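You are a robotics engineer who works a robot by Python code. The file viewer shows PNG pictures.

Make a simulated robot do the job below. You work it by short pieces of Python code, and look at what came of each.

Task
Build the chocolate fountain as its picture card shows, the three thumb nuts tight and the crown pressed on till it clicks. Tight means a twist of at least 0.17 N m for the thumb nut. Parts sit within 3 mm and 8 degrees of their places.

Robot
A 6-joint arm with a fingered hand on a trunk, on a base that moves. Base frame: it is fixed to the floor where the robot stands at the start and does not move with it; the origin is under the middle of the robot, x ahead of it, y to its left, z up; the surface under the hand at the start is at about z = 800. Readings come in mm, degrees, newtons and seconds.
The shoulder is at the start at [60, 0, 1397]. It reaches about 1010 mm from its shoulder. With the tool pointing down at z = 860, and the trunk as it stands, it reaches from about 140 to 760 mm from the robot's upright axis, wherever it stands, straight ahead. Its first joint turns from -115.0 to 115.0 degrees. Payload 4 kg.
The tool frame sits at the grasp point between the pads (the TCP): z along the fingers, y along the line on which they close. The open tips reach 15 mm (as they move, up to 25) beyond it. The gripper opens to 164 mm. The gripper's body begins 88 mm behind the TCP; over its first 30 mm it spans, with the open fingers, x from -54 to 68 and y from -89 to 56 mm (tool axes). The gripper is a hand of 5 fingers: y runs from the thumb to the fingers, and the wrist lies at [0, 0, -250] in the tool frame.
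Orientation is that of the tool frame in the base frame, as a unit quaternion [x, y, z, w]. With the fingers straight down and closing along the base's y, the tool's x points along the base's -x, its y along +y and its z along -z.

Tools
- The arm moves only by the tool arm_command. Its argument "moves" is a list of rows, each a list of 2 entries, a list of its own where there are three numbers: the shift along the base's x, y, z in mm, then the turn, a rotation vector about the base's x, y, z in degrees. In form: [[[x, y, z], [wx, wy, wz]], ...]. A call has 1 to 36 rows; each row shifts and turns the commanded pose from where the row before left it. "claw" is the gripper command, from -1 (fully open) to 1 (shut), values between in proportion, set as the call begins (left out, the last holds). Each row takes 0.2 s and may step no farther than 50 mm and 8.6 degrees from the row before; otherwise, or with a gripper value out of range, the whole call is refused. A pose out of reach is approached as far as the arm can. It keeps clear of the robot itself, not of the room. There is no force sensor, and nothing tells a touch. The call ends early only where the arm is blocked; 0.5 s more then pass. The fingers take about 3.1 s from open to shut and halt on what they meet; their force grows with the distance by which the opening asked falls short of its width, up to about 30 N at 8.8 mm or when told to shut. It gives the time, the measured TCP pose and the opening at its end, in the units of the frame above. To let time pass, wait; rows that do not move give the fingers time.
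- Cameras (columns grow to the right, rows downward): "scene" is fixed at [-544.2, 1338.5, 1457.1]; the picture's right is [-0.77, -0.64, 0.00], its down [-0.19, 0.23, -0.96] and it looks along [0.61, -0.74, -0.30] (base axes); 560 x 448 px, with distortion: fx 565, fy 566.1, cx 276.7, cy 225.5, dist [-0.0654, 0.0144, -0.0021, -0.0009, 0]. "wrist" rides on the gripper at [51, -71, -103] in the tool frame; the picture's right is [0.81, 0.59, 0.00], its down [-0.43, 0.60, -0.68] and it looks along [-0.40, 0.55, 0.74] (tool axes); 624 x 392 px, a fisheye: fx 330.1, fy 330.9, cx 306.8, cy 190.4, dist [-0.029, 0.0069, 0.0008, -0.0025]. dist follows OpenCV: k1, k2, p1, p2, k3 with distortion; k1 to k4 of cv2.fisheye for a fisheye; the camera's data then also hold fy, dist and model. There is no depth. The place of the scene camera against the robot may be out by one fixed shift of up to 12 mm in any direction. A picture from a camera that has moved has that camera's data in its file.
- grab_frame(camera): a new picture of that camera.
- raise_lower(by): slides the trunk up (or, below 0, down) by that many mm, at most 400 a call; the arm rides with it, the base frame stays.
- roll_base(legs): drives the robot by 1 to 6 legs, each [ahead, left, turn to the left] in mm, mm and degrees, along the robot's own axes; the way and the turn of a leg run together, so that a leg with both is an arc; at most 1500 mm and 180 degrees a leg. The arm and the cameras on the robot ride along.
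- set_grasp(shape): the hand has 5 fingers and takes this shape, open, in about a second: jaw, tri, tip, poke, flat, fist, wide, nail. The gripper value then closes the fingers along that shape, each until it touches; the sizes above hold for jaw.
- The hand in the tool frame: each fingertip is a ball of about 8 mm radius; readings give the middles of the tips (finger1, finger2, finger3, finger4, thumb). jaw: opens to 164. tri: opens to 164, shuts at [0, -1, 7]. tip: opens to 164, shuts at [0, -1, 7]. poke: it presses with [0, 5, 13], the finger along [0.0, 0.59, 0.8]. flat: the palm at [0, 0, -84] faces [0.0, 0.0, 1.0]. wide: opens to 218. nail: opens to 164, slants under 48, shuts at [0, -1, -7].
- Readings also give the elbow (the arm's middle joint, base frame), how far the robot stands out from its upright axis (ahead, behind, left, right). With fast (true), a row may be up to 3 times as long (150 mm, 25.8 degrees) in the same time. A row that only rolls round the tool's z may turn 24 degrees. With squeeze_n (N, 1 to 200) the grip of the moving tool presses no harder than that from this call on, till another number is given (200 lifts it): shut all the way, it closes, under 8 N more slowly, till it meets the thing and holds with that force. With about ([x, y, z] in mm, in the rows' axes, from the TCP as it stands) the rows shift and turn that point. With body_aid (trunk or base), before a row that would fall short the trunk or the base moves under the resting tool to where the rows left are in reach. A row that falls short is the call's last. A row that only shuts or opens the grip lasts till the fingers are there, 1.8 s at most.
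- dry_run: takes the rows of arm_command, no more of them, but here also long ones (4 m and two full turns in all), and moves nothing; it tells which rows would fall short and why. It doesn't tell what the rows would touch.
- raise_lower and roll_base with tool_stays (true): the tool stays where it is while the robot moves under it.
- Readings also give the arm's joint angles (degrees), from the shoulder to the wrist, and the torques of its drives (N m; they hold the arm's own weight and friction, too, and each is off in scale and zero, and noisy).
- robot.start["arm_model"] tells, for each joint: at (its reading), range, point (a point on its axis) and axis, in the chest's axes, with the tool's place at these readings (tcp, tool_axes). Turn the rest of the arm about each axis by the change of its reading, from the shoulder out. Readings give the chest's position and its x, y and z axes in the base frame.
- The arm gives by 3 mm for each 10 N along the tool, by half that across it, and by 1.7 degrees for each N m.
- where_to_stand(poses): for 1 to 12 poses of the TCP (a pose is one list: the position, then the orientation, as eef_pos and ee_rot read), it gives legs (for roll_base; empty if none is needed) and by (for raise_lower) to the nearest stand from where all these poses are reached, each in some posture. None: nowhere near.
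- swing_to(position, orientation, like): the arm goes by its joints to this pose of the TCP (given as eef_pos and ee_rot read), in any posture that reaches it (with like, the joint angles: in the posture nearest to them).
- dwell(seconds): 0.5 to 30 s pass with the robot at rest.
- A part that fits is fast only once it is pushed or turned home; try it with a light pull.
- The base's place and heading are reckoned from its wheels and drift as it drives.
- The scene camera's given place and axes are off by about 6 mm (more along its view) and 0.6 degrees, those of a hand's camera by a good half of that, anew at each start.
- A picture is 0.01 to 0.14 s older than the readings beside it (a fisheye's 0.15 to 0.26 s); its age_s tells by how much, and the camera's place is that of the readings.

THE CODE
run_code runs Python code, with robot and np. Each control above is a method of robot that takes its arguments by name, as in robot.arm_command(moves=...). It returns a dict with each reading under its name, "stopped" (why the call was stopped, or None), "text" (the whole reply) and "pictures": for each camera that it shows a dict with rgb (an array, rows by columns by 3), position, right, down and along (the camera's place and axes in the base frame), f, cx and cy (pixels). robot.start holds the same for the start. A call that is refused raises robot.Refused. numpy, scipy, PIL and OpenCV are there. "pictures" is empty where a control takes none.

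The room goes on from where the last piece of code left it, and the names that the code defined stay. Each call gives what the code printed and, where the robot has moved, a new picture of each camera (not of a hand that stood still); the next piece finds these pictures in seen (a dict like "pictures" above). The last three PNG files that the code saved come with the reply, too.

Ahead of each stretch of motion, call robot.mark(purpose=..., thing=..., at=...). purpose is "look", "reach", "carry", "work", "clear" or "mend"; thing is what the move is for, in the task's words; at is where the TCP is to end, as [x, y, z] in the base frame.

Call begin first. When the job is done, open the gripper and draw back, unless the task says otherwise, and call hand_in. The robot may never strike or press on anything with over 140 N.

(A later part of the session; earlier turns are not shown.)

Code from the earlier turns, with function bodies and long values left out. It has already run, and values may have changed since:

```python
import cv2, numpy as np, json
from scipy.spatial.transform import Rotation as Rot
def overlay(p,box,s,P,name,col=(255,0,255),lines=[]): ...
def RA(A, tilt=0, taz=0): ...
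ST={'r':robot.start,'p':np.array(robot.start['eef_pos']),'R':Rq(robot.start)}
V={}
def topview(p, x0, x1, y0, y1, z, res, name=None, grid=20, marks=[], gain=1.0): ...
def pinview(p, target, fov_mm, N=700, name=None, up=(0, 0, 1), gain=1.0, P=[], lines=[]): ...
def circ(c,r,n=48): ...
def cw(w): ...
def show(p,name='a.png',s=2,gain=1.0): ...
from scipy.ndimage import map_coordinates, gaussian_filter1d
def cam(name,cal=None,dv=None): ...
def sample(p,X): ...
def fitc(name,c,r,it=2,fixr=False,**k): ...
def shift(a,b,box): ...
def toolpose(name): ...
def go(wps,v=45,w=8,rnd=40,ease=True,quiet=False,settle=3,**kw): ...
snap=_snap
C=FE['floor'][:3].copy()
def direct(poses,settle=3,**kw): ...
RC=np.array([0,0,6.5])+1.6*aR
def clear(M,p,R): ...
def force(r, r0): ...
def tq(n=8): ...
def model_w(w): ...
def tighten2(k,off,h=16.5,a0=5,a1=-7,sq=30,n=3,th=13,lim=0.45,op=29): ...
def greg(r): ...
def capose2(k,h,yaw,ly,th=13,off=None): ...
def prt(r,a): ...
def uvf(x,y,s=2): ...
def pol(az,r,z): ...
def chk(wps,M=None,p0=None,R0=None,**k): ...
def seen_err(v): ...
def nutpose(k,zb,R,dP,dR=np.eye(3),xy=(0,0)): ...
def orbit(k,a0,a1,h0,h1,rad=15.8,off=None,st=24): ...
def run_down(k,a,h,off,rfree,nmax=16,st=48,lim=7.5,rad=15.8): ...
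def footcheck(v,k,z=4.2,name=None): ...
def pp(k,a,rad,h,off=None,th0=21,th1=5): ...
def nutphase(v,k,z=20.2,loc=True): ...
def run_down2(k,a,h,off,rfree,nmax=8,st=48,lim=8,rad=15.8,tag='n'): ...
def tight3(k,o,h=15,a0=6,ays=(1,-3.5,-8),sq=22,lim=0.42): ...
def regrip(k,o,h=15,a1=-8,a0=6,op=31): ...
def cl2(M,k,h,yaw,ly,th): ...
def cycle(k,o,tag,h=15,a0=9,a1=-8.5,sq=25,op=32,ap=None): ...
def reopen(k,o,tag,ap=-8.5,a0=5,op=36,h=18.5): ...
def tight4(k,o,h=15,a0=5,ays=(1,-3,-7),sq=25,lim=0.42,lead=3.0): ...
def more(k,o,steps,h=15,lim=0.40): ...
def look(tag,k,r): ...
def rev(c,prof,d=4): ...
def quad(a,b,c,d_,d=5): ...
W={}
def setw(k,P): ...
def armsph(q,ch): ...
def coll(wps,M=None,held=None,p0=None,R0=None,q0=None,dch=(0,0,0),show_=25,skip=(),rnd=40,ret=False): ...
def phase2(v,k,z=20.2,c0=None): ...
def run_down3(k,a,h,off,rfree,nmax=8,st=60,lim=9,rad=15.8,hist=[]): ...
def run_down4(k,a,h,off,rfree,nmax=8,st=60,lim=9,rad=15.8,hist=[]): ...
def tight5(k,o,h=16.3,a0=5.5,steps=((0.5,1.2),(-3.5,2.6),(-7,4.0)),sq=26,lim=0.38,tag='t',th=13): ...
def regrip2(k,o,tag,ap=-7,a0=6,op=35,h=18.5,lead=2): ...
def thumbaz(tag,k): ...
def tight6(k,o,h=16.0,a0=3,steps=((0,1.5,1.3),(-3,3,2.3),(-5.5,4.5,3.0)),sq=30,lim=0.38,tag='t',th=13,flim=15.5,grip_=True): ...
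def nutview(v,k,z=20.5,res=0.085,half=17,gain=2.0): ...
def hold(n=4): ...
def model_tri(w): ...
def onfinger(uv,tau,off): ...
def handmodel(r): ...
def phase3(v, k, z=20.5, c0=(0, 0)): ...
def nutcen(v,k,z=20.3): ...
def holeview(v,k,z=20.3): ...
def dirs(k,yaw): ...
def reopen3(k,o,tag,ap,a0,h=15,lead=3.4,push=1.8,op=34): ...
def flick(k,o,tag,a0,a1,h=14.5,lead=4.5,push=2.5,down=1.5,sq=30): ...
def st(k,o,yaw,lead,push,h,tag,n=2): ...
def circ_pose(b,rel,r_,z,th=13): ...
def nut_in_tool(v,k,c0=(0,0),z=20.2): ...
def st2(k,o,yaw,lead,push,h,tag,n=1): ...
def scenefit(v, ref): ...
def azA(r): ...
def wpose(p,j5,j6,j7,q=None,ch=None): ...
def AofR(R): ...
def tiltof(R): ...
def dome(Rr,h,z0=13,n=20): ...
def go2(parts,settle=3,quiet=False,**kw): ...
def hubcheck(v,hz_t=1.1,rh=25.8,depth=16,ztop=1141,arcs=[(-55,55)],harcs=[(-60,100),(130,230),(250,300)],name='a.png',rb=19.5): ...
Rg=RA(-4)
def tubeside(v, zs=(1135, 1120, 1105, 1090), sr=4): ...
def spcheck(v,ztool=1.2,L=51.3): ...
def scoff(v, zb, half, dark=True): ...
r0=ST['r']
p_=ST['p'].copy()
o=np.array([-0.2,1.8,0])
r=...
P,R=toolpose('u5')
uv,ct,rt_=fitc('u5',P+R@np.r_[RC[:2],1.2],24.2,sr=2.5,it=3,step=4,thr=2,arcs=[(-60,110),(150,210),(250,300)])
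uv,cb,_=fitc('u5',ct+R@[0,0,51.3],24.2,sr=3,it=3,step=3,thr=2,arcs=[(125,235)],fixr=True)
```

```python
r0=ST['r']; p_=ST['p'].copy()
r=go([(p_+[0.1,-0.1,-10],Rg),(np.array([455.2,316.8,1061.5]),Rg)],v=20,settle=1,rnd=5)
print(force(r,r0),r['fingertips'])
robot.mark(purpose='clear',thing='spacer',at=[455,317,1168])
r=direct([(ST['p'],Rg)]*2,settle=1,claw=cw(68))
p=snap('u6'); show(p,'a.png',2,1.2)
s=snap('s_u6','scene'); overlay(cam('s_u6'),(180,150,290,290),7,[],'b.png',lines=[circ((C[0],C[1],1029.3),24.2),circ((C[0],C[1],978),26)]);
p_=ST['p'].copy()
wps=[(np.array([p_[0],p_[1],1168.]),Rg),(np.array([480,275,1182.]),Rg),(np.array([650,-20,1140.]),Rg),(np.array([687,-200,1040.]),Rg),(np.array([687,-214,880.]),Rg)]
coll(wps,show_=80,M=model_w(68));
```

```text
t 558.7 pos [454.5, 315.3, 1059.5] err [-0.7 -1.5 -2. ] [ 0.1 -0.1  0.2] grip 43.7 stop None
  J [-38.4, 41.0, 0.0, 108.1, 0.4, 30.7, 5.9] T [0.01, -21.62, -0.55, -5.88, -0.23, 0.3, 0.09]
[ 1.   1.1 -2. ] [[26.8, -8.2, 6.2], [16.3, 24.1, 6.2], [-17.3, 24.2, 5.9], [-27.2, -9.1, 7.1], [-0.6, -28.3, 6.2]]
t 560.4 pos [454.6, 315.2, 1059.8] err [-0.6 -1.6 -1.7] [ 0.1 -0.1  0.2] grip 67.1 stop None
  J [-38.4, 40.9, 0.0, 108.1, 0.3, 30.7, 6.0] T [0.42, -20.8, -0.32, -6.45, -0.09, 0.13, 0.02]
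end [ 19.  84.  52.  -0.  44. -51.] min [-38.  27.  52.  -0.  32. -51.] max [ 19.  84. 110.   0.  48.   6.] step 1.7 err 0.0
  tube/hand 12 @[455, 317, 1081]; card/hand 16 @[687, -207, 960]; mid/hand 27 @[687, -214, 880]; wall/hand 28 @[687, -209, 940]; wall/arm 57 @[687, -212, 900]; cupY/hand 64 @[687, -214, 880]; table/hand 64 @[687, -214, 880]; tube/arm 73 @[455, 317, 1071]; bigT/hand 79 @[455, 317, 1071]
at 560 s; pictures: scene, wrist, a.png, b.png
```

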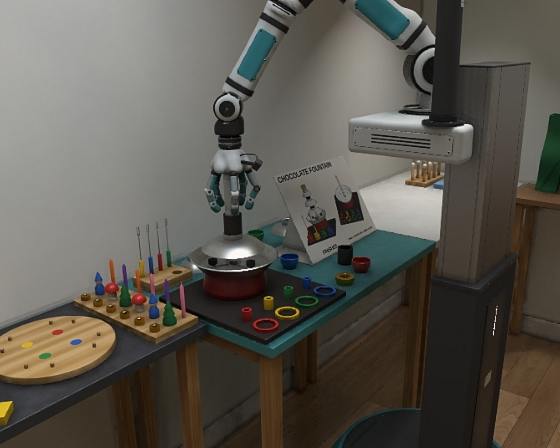

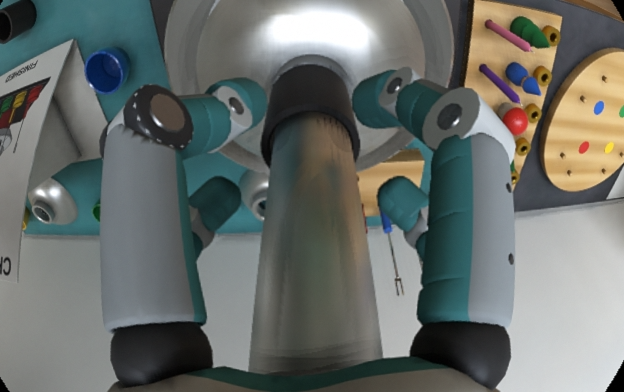

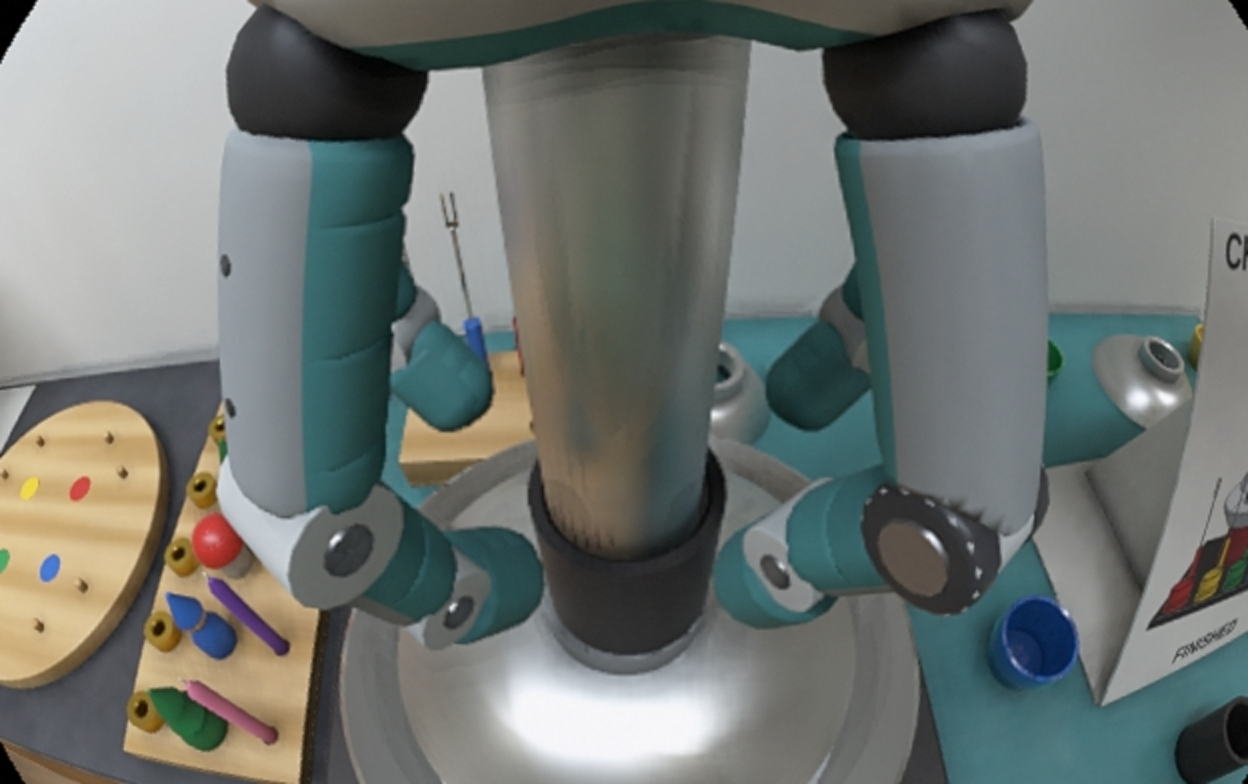

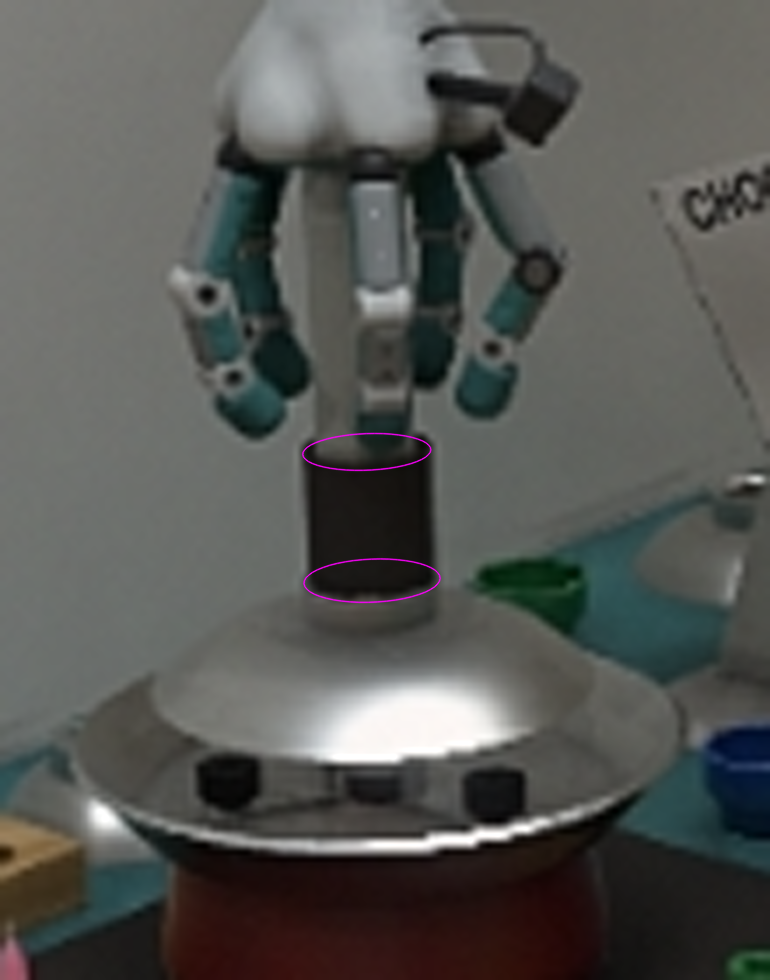

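```python
setw('spT1',rev(C,[(24.2,978),(24.2,1030)]))
Rm=RA(-60)
parts=[([(np.array([p_[0],p_[1],1168.]),Rg)],32,8,0,True),([(np.array([478,280,1182.]),RA(-7)),(np.array([650,-20,1150.]),RA(-40)),(np.array([684,-200,1040.]),Rm),(np.array([687,-214,880.]),Rm)],46,8,40,True)]
coll(sum([a[0] for a in parts],[]),show_=80,M=model_w(68));
```

```text
end [19. 84. 52. -0. 44.  5.] min [-38.  27.  52.  -0.  32.   1.] max [ 19.  84. 110.   0.  48.   7.] step 1.7 err 0.0
  tube/hand 12 @[455, 317, 1081]; mid/hand 27 @[687, -214, 880]; spT1/hand 30 @[455, 317, 1071]; wall/hand 30 @[687, -214, 880]; card/hand 53 @[684, -197, 1026]; wall/arm 57 @[687, -214, 880]; table/hand 64 @[687, -214, 880]; cupY/hand 67 @[687, -214, 880]; tube/arm 72 @[455, 317, 1071]; bigT/hand 79 @[455, 317, 1071]
at 560 s; pictures: none, as the robot has not moved
```

```python
robot.mark(purpose='reach',thing='middle tier',at=[687,-214,842])
r=go2(parts,settle=3)
p=snap('m1'); show(p,'a.png',2,1.2); P,R=toolpose('m1'); print(P,seen_err('m1')[0],np.degrees(Rot.from_matrix(seen_err('m1')[1]).as_rotvec()))
```

```text
t 566.5 pos [686.0, -219.5, 877.5] err [-1.  -5.5 -2.5] [ 0.  -0.3  0.2] grip 67.1 stop None
  J [19.4, 83.6, 0.0, 53.2, 0.1, 42.9, 4.4] T [-0.62, -27.29, -1.02, -7.9, -0.19, 0.24, 0.12]
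[ 685.52060129 -219.37127489  878.40179129] [1.47939871 5.37127489 1.59820871] [ 0.08560988  0.24939251 -0.15350246]
at 566 s; pictures: scene, wrist, a.png
```

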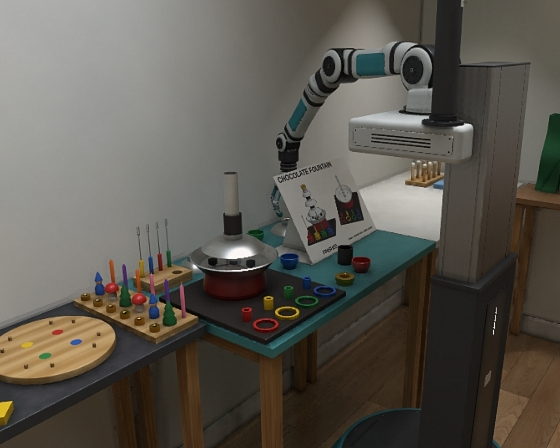

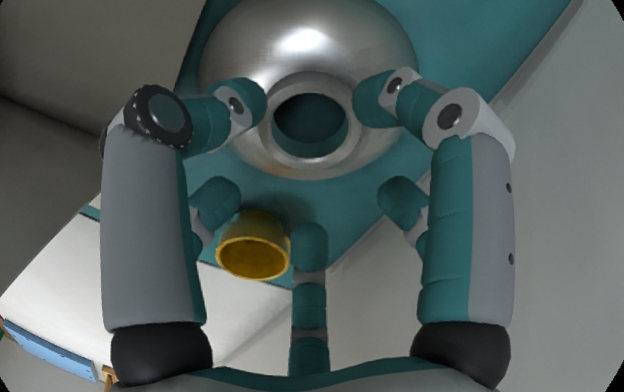

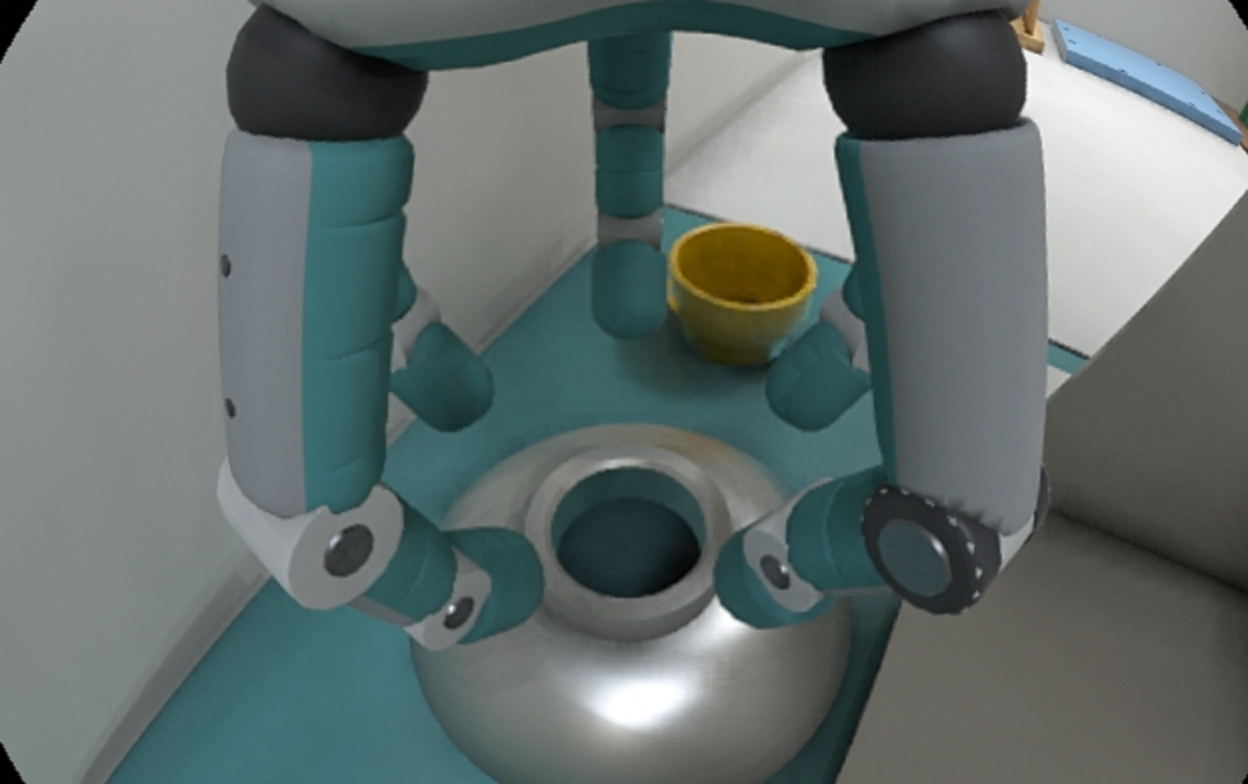

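```python
uv,c0,r0=fitc('m1',(687,-219,801),68,sr=6,it=3,step=3,arcs=[(40,200)])
for z in (840,842,844):
    uv,c1,r1=fitc('m1',(c0[0],c0[1],z),20,sr=2,it=3,step=4,pol=1)
    uv,c2,r2=fitc('m1',c1,26,sr=1.5,it=3,step=4,arcs=[(-130,10),(90,150)],thr=1.5)
topview(cam('m1'),c0[0]-50,c0[0]+50,c0[1]-50,c0[1]+50,842,0.15,'b.png',marks=[(c0[0],c0[1],26),(c0[0],c0[1],21)])
for z in (834,838,842):
    uv,cy_,ry_=fitc('m1',(703,-346,z),28.5,sr=8,it=3,step=4,ch=(1,0.3,-1),pol=-1,arcs=[(150,360)])
pinview(cam('m1'),(703,-346,820),100,600,'a.png',gain=1.3,lines=[circ(cy_,ry_)]);
```

```text
m1 c [ 684.08 -215.52  801.  ] r 68.11 n 29 / 30 mad 0.09
m1 c [ 684.42 -216.23  840.  ] r 19.53 n 87 / 89 mad 0.09
m1 c [ 684.86 -216.99  840.  ] r 26.17 n 43 / 47 mad 0.18
m1 c [ 683.79 -215.17  842.  ] r 19.25 n 88 / 89 mad 0.09
m1 c [ 684.24 -215.92  842.  ] r 25.8 n 44 / 47 mad 0.19
m1 c [ 683.16 -214.11  844.  ] r 18.98 n 88 / 89 mad 0.09
m1 c [ 683.59 -214.85  844.  ] r 25.42 n 45 / 47 mad 0.2
m1 c [ 707.49 -343.96  834.  ] r 29.47 n 51 / 53 mad 0.22
m1 c [ 705.61 -338.51  838.  ] r 28.65 n 50 / 53 mad 0.19
m1 c [ 703.78 -333.    842.  ] r 27.87 n 51 / 53 mad 0.21
at 566 s; pictures: b.png, a.png
```

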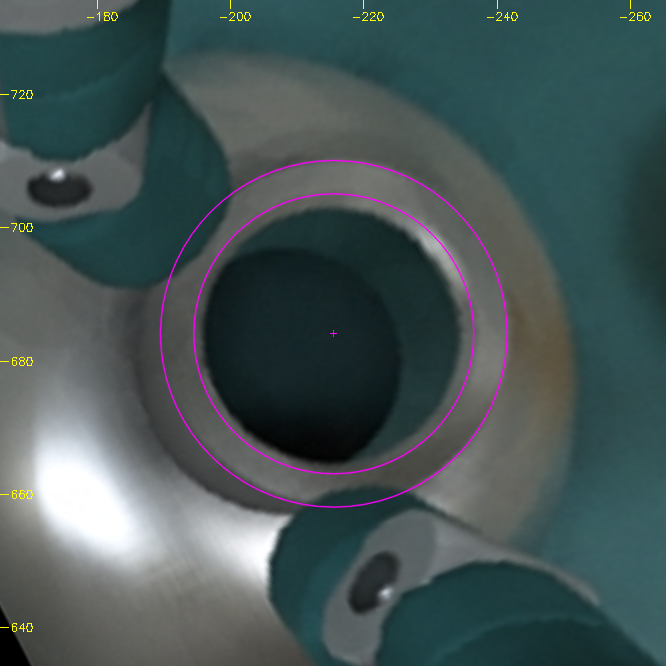

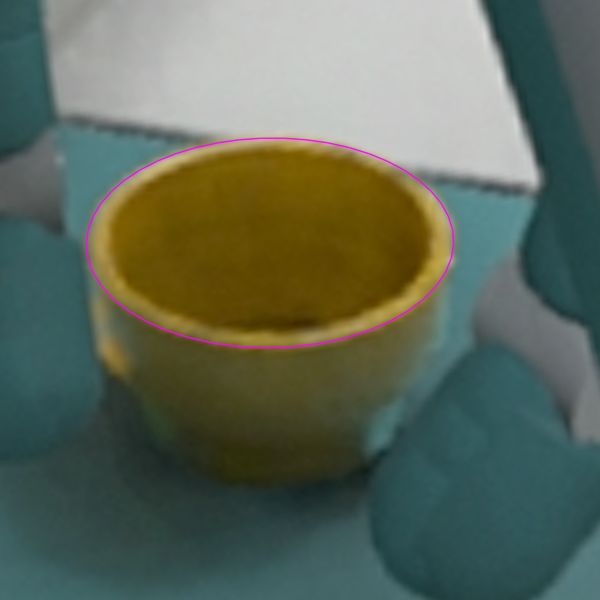

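```python
p_=ST['p'].copy()
r=go([(p_+[-1.8,3.5,-14],Rm),(p_+[-1.8,3.5,-35.2],Rm)],v=10,settle=2,rnd=5)
p=snap('m2'); P,R=toolpose('m2'); print('ring',P+R@RC)
uv,c2,r2=fitc('m2',(684.2,-215.7,842.2),25.8,sr=4,it=3,step=4,thr=1.5); print(R.T@(c2-P))
show(p,'a.png',2,1.2)
```

```text
t 568.3 pos [686.5, -212.4, 842.9] err [ 1.3 -1.9 -1.9] [-0.1 -0.2  0. ] grip 67.1 stop None
  J [18.8, 89.2, 0.0, 47.6, 0.1, 42.9, 4.9] T [0.3, -28.16, -0.63, -8.05, -0.03, 0.08, 0.11]
ring [ 687.54299825 -213.48394143  836.68729857]
m2 c [ 684.72 -214.39  842.2 ] r 25.67 n 75 / 83 mad 0.14
[-2.90247376 -0.89316641  0.97436282]
at 568 s; pictures: scene, wrist, a.png
```

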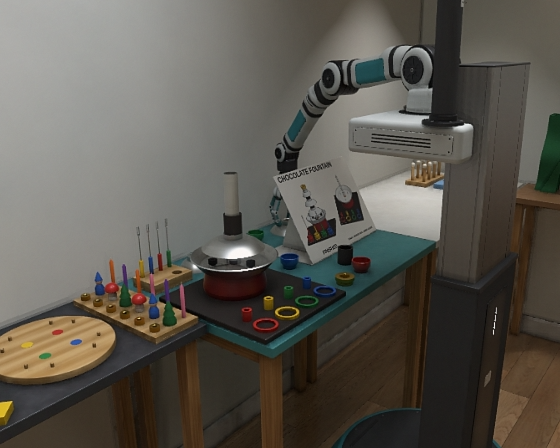

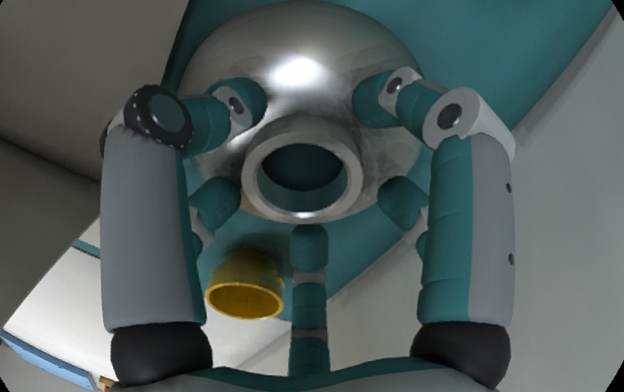

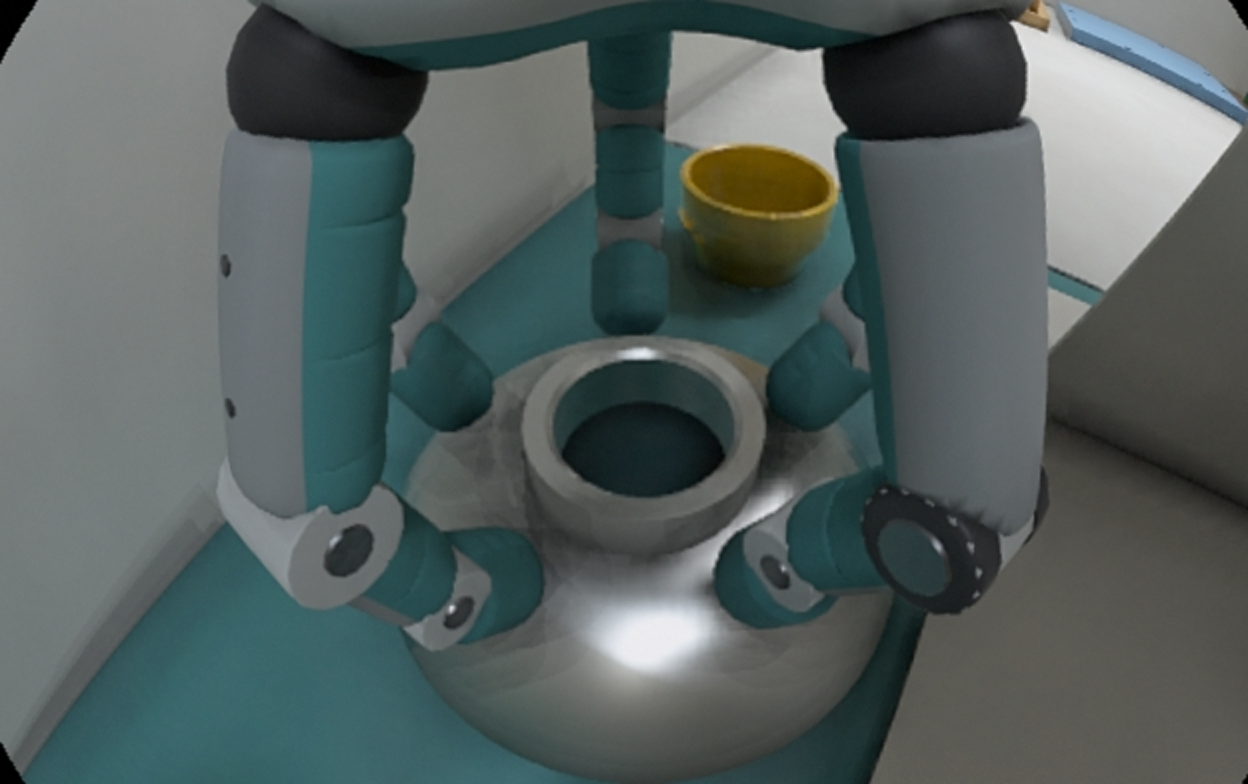

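```python
r=direct([(ST['p']+[-2.6,0,0],Rm)],settle=3,claw=1,squeeze_n=20); print(r['fingertips'])
p=snap('m3'); P,R=toolpose('m3'); print('ring',P+R@RC)
uv,c2,r2=fitc('m3',(684.2,-215,842.2),25.8,sr=4,it=3,step=4,thr=1.5); print(R.T@(c2-P))
show(p,'a.png',2,1.2)
W.pop('mid',None)
p0=ST['p'].copy()
parts=[([(p0+[0,0,8],Rm)],8,8,0,False),([(p0+[0,0,60],Rm),(np.array([688,-195,1075.]),Rm),(np.array([660,-30,1185.]),RA(-42)),(np.array([490,255,1212.]),RA(-8)),(np.array([456.0,316.0,1204.]),Rg)],42,8,30,True),([(np.array([456.0,316.0,1168.]),Rg)],12,8,0,False)]
coll(sum([a[0] for a in parts],[]),held=dome(68,42),show_=60);
```

```text
t 569.6 pos [682.8, -212.1, 844.1] err [ 0.2 -1.6 -0.7] [-0.  -0.2  0.1] grip 46.3 stop None
  J [18.9, 88.6, 0.0, 49.0, 0.1, 42.1, 4.9] T [-0.05, -27.9, -0.29, -7.54, -0.06, -0.01, 0.12]
[[28.9, -8.9, 5.8], [18.5, 25.0, 7.5], [-19.1, 26.3, 6.6], [-29.2, -10.6, 7.0], [-0.6, -31.3, 6.4]]
ring [ 683.87994218 -213.47037996  837.36366209]
m3 c [ 684.47 -214.91  842.2 ] r 25.9 n 71 / 82 mad 0.15
[-2.01219344  2.44805342  1.6691446 ]
end [-39.  29. 109.   0.  43.   7.] min [-39.  23.  50.  -0.  43.   1.] max [ 19.  87. 109.   0.  52.   7.] step 1.8 err 0.0
  table/hand 11 @[683, -210, 855]; tube/hand 14 @[456, 316, 1168]; wall/hand 32 @[687, -198, 1042]; cupY/hand 37 @[683, -210, 874]; card/hand 47 @[677, -133, 1117]; wall/arm 57 @[687, -196, 1051]
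at 570 s; pictures: scene, wrist, a.png
```

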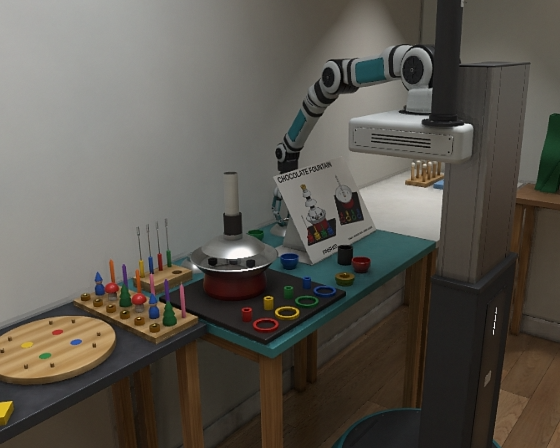

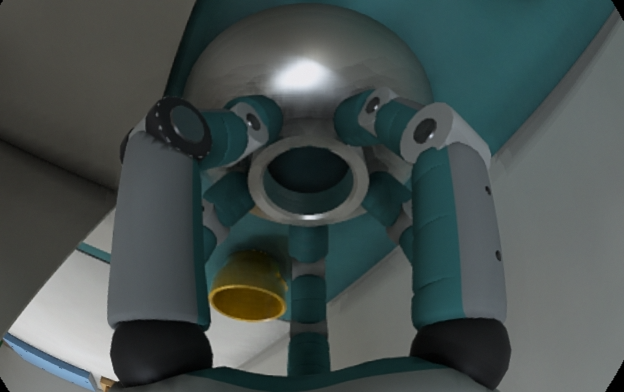

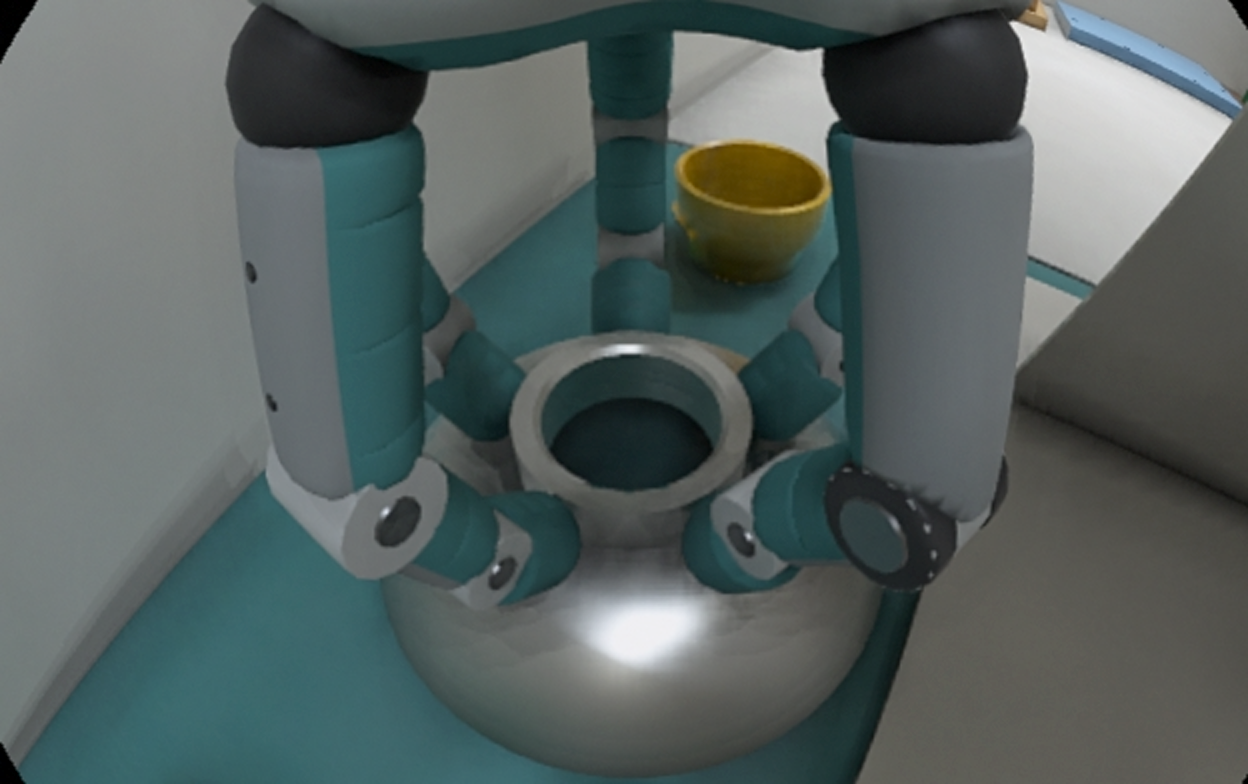

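```python
parts=[([(p0+[0,0,8],Rm)],8,8,0,False),([(p0+[0,0,60],Rm),(np.array([688,-195,1075.]),Rm),(np.array([660,-30,1185.]),RA(-42)),(np.array([490,255,1212.]),RA(-8)),(np.array([454.3,317.0,1204.]),Rg)],42,8,30,True),([(np.array([454.3,317.0,1166.]),Rg)],12,8,0,False)]
robot.mark(purpose='carry',thing='middle tier',at=[455,317,1061])
r=go2(parts,settle=3)
p=snap('m4'); d=hubcheck('m4',hz_t=1.7)
s=snap('s_m4','scene'); overlay(cam('s_m4'),(190,135,275,220),9,[],'b.png',lines=[circ((C[0],C[1],1141),18.5)]);
```

```text
t 576.2 pos [454.6, 316.2, 1163.1] err [ 0.3 -0.8 -2.9] [0.  0.  0.1] grip 45.9 stop None
  J [-38.6, 28.4, 0.0, 109.5, -0.1, 42.0, 6.5] T [0.42, -20.47, -0.06, -7.98, -0.01, 0.0, 0.03]
m4 c [ 458.46  316.   1161.32] r 25.78 n 52 / 57 mad 0.29
m4 c [ 456.15  315.46 1141.  ] r 18.4 n 33 / 35 mad 0.22
tube - bore bottom [-2.34 -0.52 -4.32]
at 576 s; pictures: scene, wrist, a.png, b.png
```

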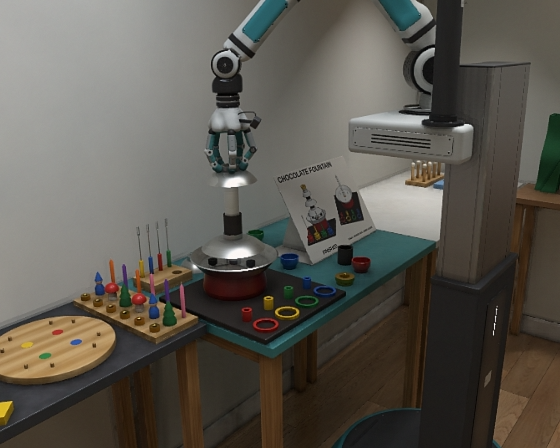

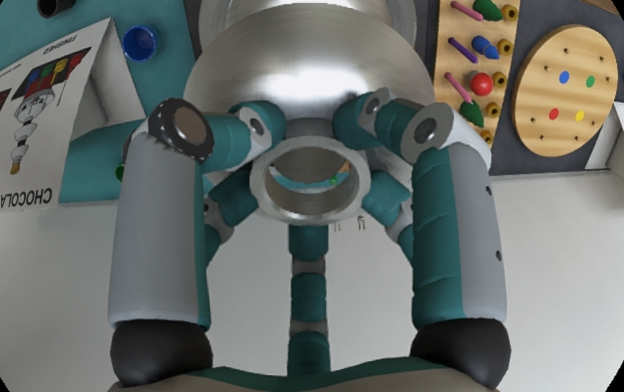

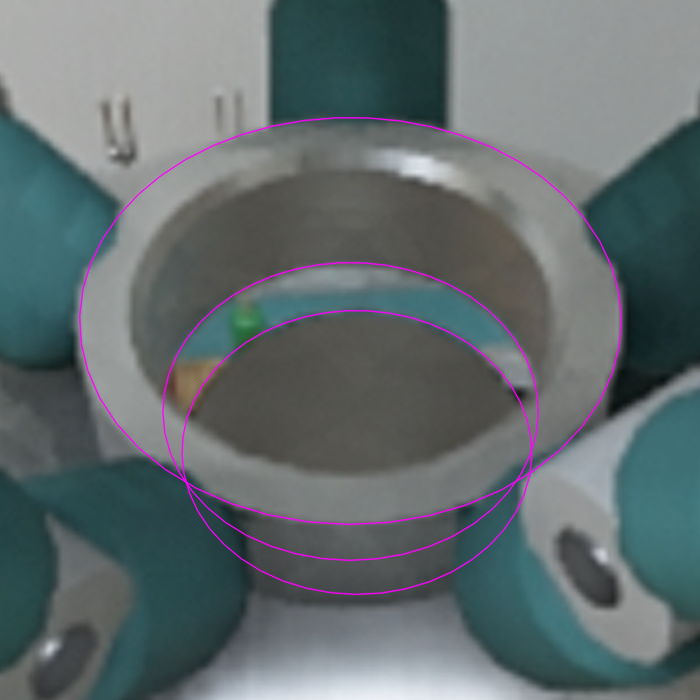

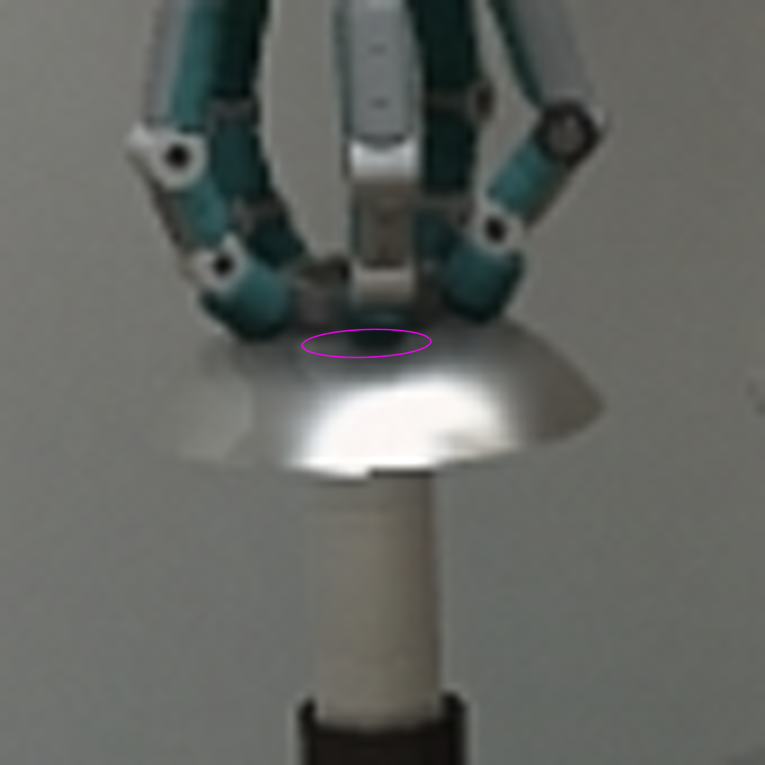

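```python
print(shift('s_t7','s_m4',(205,75,262,135)), shift('s_t5','s_m4',(205,72,262,135)), shift('s_t7','s_t5',(205,75,262,135)))
print('hand top', shift('s_t7','s_m4',(210,100,262,128)))
for v in('t5','t7','t8','m4'):
    P,R=toolpose(v); print(v,np.round(P,1),V[v]['r']['eef_pos'])
overlay(cam('s_m4'),(200,160,265,195),14,[],'b.png',lines=[circ((C[0],C[1],1120.5),68.1)]);
```

```text
[-0.96  0.16  1.  ] [0.41 2.37 1.  ] [-1.38 -2.23  1.  ]
hand top [-0.9   0.13  1.  ]
t5 [ 455.9  318.8 1168.7] [456.2, 317.1, 1170.1]
t7 [ 455.   313.9 1163.7] [455.1, 314.1, 1164.2]
t8 [ 455.7  315.1 1152.1] [455.7, 314.2, 1152.5]
m4 [ 455.1  315.7 1163. ] [454.6, 316.2, 1163.1]
at 576 s; pictures: b.png
```

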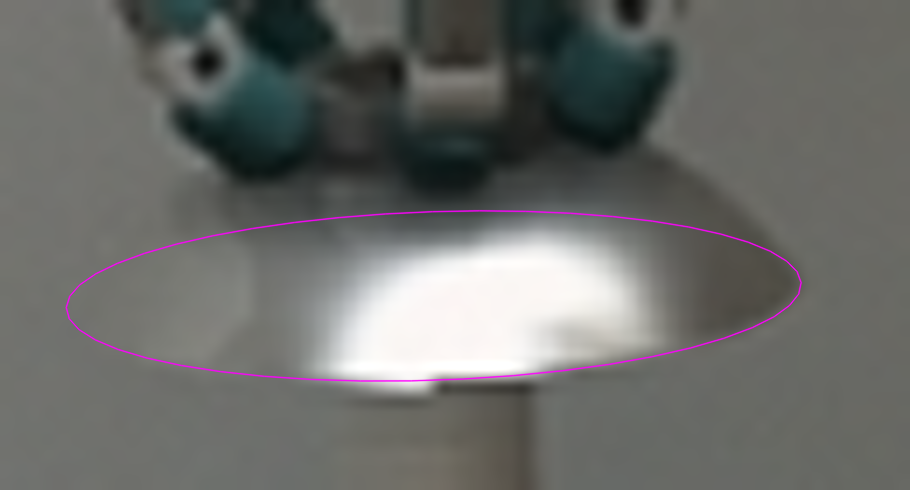

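```python
r0=ST['r']; p_=ST['p'].copy(); o=np.array([-1.2,-0.4,0])
r=direct([(p_+o+[0,0,-1],Rg),(p_+o+[0,0,-3.5],Rg),(p_+o+[0,0,-7],Rg),(p_+o+[0,0,-11],Rg)],settle=2)
print(force(r,r0),r['fingertips'])
p=snap('m5'); P,R=toolpose('m5'); print(P)
uv,c2,r2=fitc('m5',P+R@[-2,2.4,1.7],25.8,sr=2,it=3,step=5,arcs=[(-60,100),(130,230),(250,300)]); print(R.T@(c2-P))
im,back=pinview(cam('m5'),P+R@[0,0,9],70,700,'a.png',gain=1.2)
```

```text
t 577.5 pos [453.4, 316.5, 1151.2] err [ 0.3 -0.1 -3.8] [ 0.  -0.2  0.1] grip 45.9 stop None
  J [-38.7, 29.5, 0.0, 109.8, -0.1, 40.5, 6.7] T [0.38, -20.09, -0.42, -7.3, -0.02, 0.28, 0.09]
[0.9 0.7 0.2] [[28.3, -8.5, 6.3], [18.5, 25.0, 7.5], [-19.8, 24.4, 6.1], [-28.1, -9.1, 6.8], [0.1, -29.3, 6.0]]
[ 453.19605873  316.55388387 1152.28726243]
m5 c [ 456.7   316.73 1150.59] r 25.7 n 52 / 57 mad 0.27
[-1.70896889  3.06026586  1.69927278]
at 578 s; pictures: scene, wrist, a.png
```

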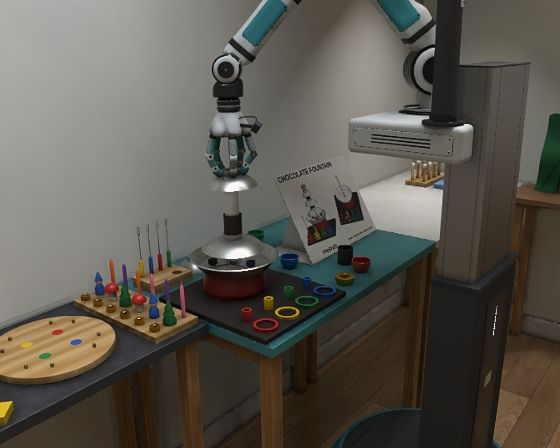

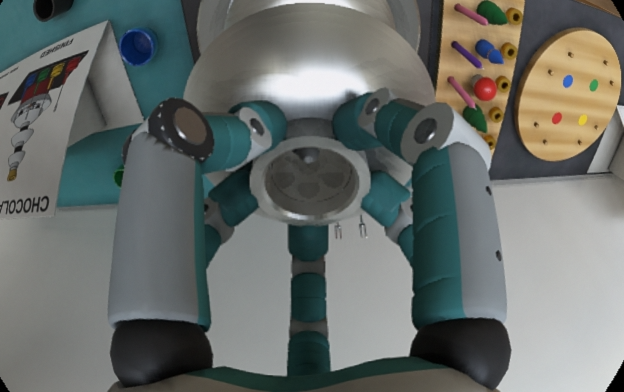

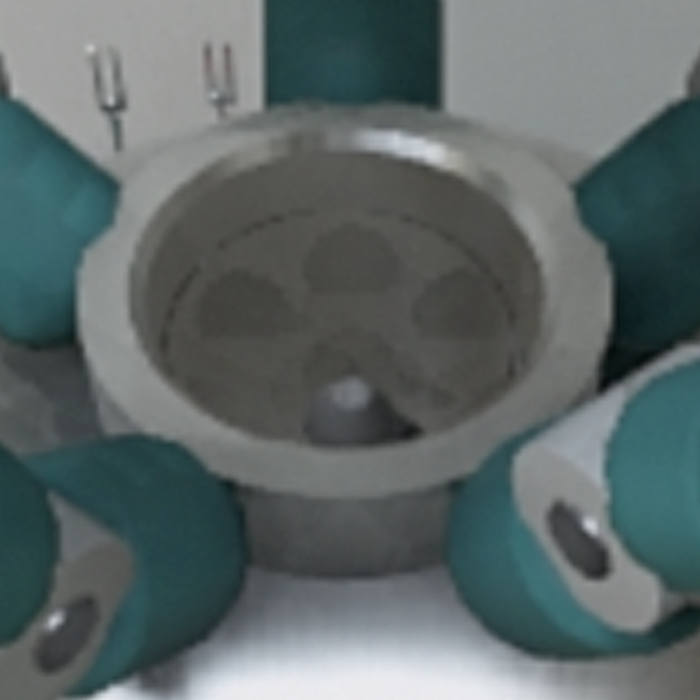

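```python
r0=ST['r']; p_=ST['p'].copy()
r=go([(p_+[0.2,0,-10],Rg),(np.array([454.2,316.6,1062.]),Rg)],v=18,settle=1,rnd=5)
print(force(r,r0),r['fingertips'])
robot.mark(purpose='clear',thing='middle tier',at=[454,317,1168])
r=direct([(ST['p'],Rg)],settle=1,claw=cw(66))
p=snap('m6'); show(p,'a.png',2,1.2)
s=snap('s_m6','scene'); overlay(cam('s_m6'),(180,150,290,290),7,[],'b.png',lines=[circ((C[0],C[1],1046),26),circ((C[0],C[1],1005),68)]);
p_=ST['p'].copy()
setw('midT',rev(C,[(26,1046),(26,1034),(50,1022),(68,1005)]))
parts=[([(np.array([p_[0],p_[1],1168.]),Rg)],32,8,0,True),([(np.array([448,280,1182.]),Rg),(np.array([400,70,1120.]),Rg),(np.array([350,-45,960.]),Rg),(np.array([341,-60,886.]),Rg)],47,8,40,True)]
coll(sum([a[0] for a in parts],[]),show_=80,M=model_w(66));
```

```text
t 579.4 pos [453.9, 315.5, 1060.6] err [-0.3 -1.1 -1.4] [0.  0.  0.1] grip 45.6 stop None
  J [-38.6, 40.9, 0.0, 108.1, -0.1, 30.8, 6.7] T [-0.18, -22.12, -0.1, -5.38, -0.2, 0.05, 0.14]
[-0.7  0.3  0.5] [[28.3, -8.5, 6.3], [18.5, 25.0, 7.5], [-18.8, 27.1, 5.9], [-29.3, -9.2, 7.1], [0.1, -29.3, 6.0]]
t 581.0 pos [453.5, 315.4, 1060.5] err [-0.7 -1.2 -1.5] [0.  0.  0.1] grip 65.1 stop None
  J [-38.7, 40.9, 0.0, 108.2, -0.1, 30.8, 6.7] T [0.32, -21.43, -0.17, -5.89, -0.21, 0.08, 0.07]
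end [ 12.  60. 131.   0. -11. -45.] min [-39.  18. 108.  -2. -11. -45.] max [ 12.  60. 140.   1.  42.   6.] step 4.4 err 0.0
  tube/hand 10 @[454, 317, 1142]; midT/hand 15 @[454, 317, 1072]; sp1/hand 24 @[341, -60, 886]; spT1/hand 30 @[454, 317, 1072]; cupR/hand 39 @[341, -60, 886]; card/hand 54 @[341, -60, 886]; table/hand 70 @[341, -60, 886]; tube/arm 73 @[454, 317, 1072]; bigT/hand 80 @[454, 317, 1072]
at 581 s; pictures: scene, wrist, a.png, b.png
```

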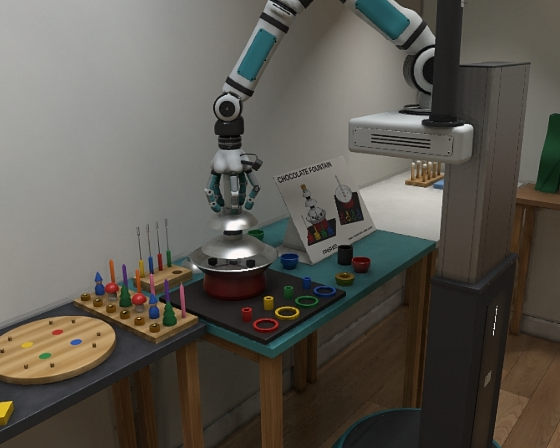

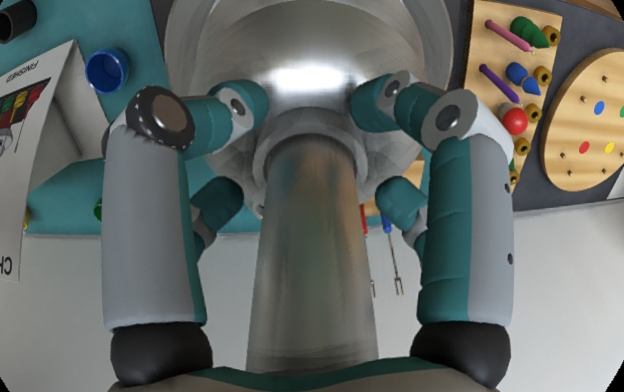

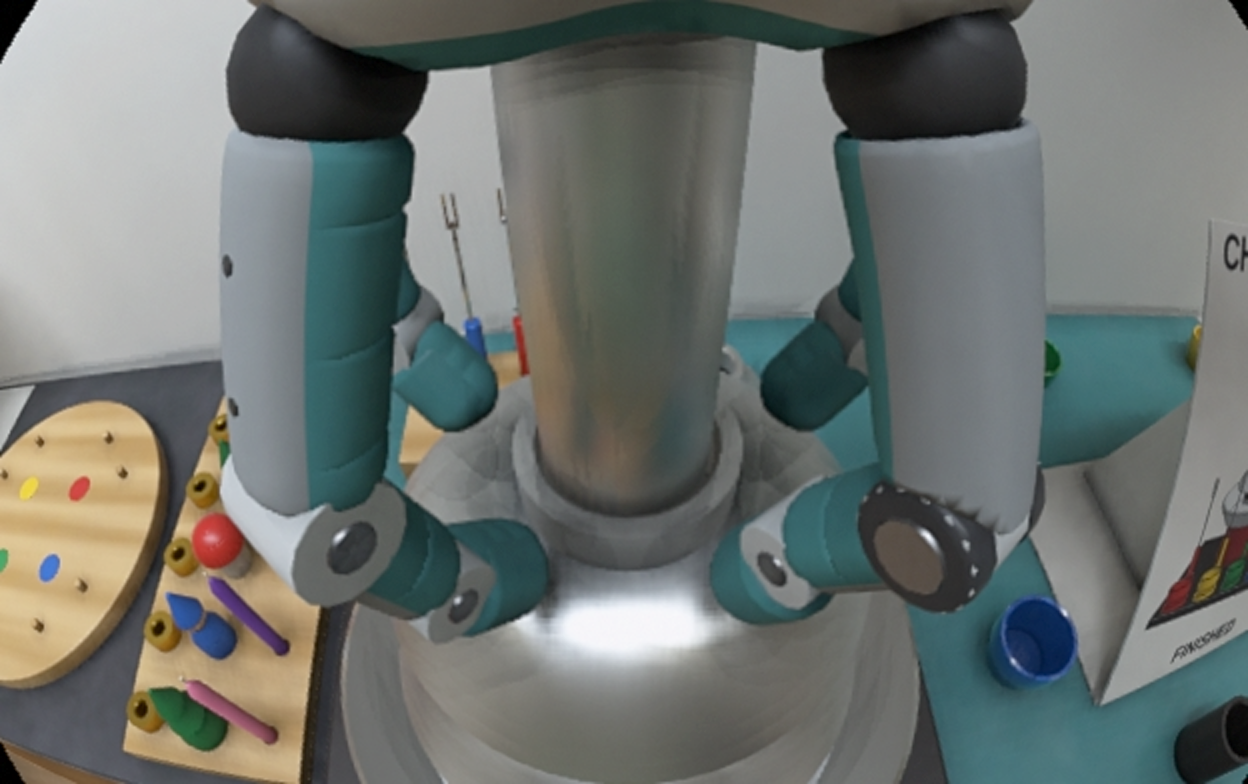

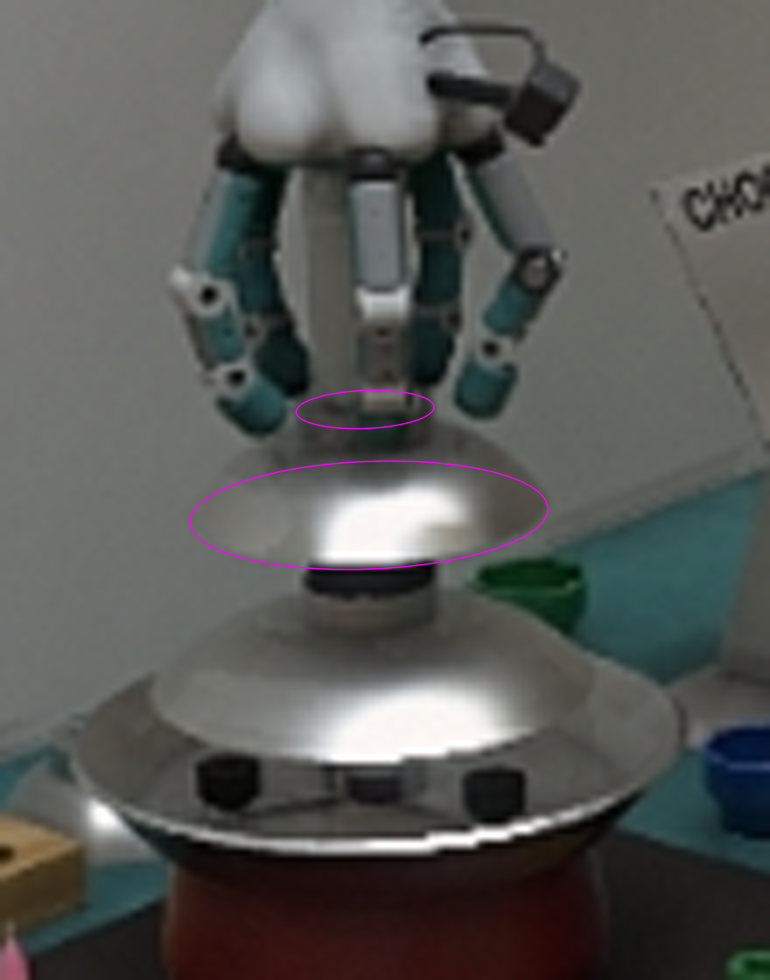

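```python
robot.mark(purpose='reach',thing='spacer',at=[341,-60,852])
r=go2(parts,settle=3)
p=snap('v1'); show(p,'a.png',2,1.4); P,R=toolpose('v1'); print(P,seen_err('v1')[0])
uv,cb,rb=fitc('v1',(342,-60,800),24.2,sr=5,it=3,step=4,arcs=[(105,255)],thr=2)
for z in (850,852):
    uv,ct,rt_=fitc('v1',(cb[0]+(851-z)*0.65,cb[1],z),24.2,sr=3,it=3,step=4,arcs=[(-80,80)],thr=2)
```

```text
t 586.0 pos [340.8, -62.5, 884.3] err [-0.2 -2.5 -1.7] [ 0.  -0.2  0.1] grip 65.2 stop None
  J [12.6, 60.1, 0.0, 130.8, -0.1, -11.1, -44.6] T [-0.26, -17.84, -0.19, 0.11, 0.01, 0.24, -0.05]
[341.1874987  -61.99959305 883.96168793] [-0.1874987   1.99959305  2.03831207]
v1 c [342.13 -65.4  800.  ] r 24.05 n 37 / 38 mad 0.08
v1 c [343.13 -65.54 850.  ] r 24.35 n 31 / 32 mad 0.1
v1 c [341.79 -65.41 852.  ] r 24.0 n 31 / 32 mad 0.09
at 586 s; pictures: scene, wrist, a.png
```

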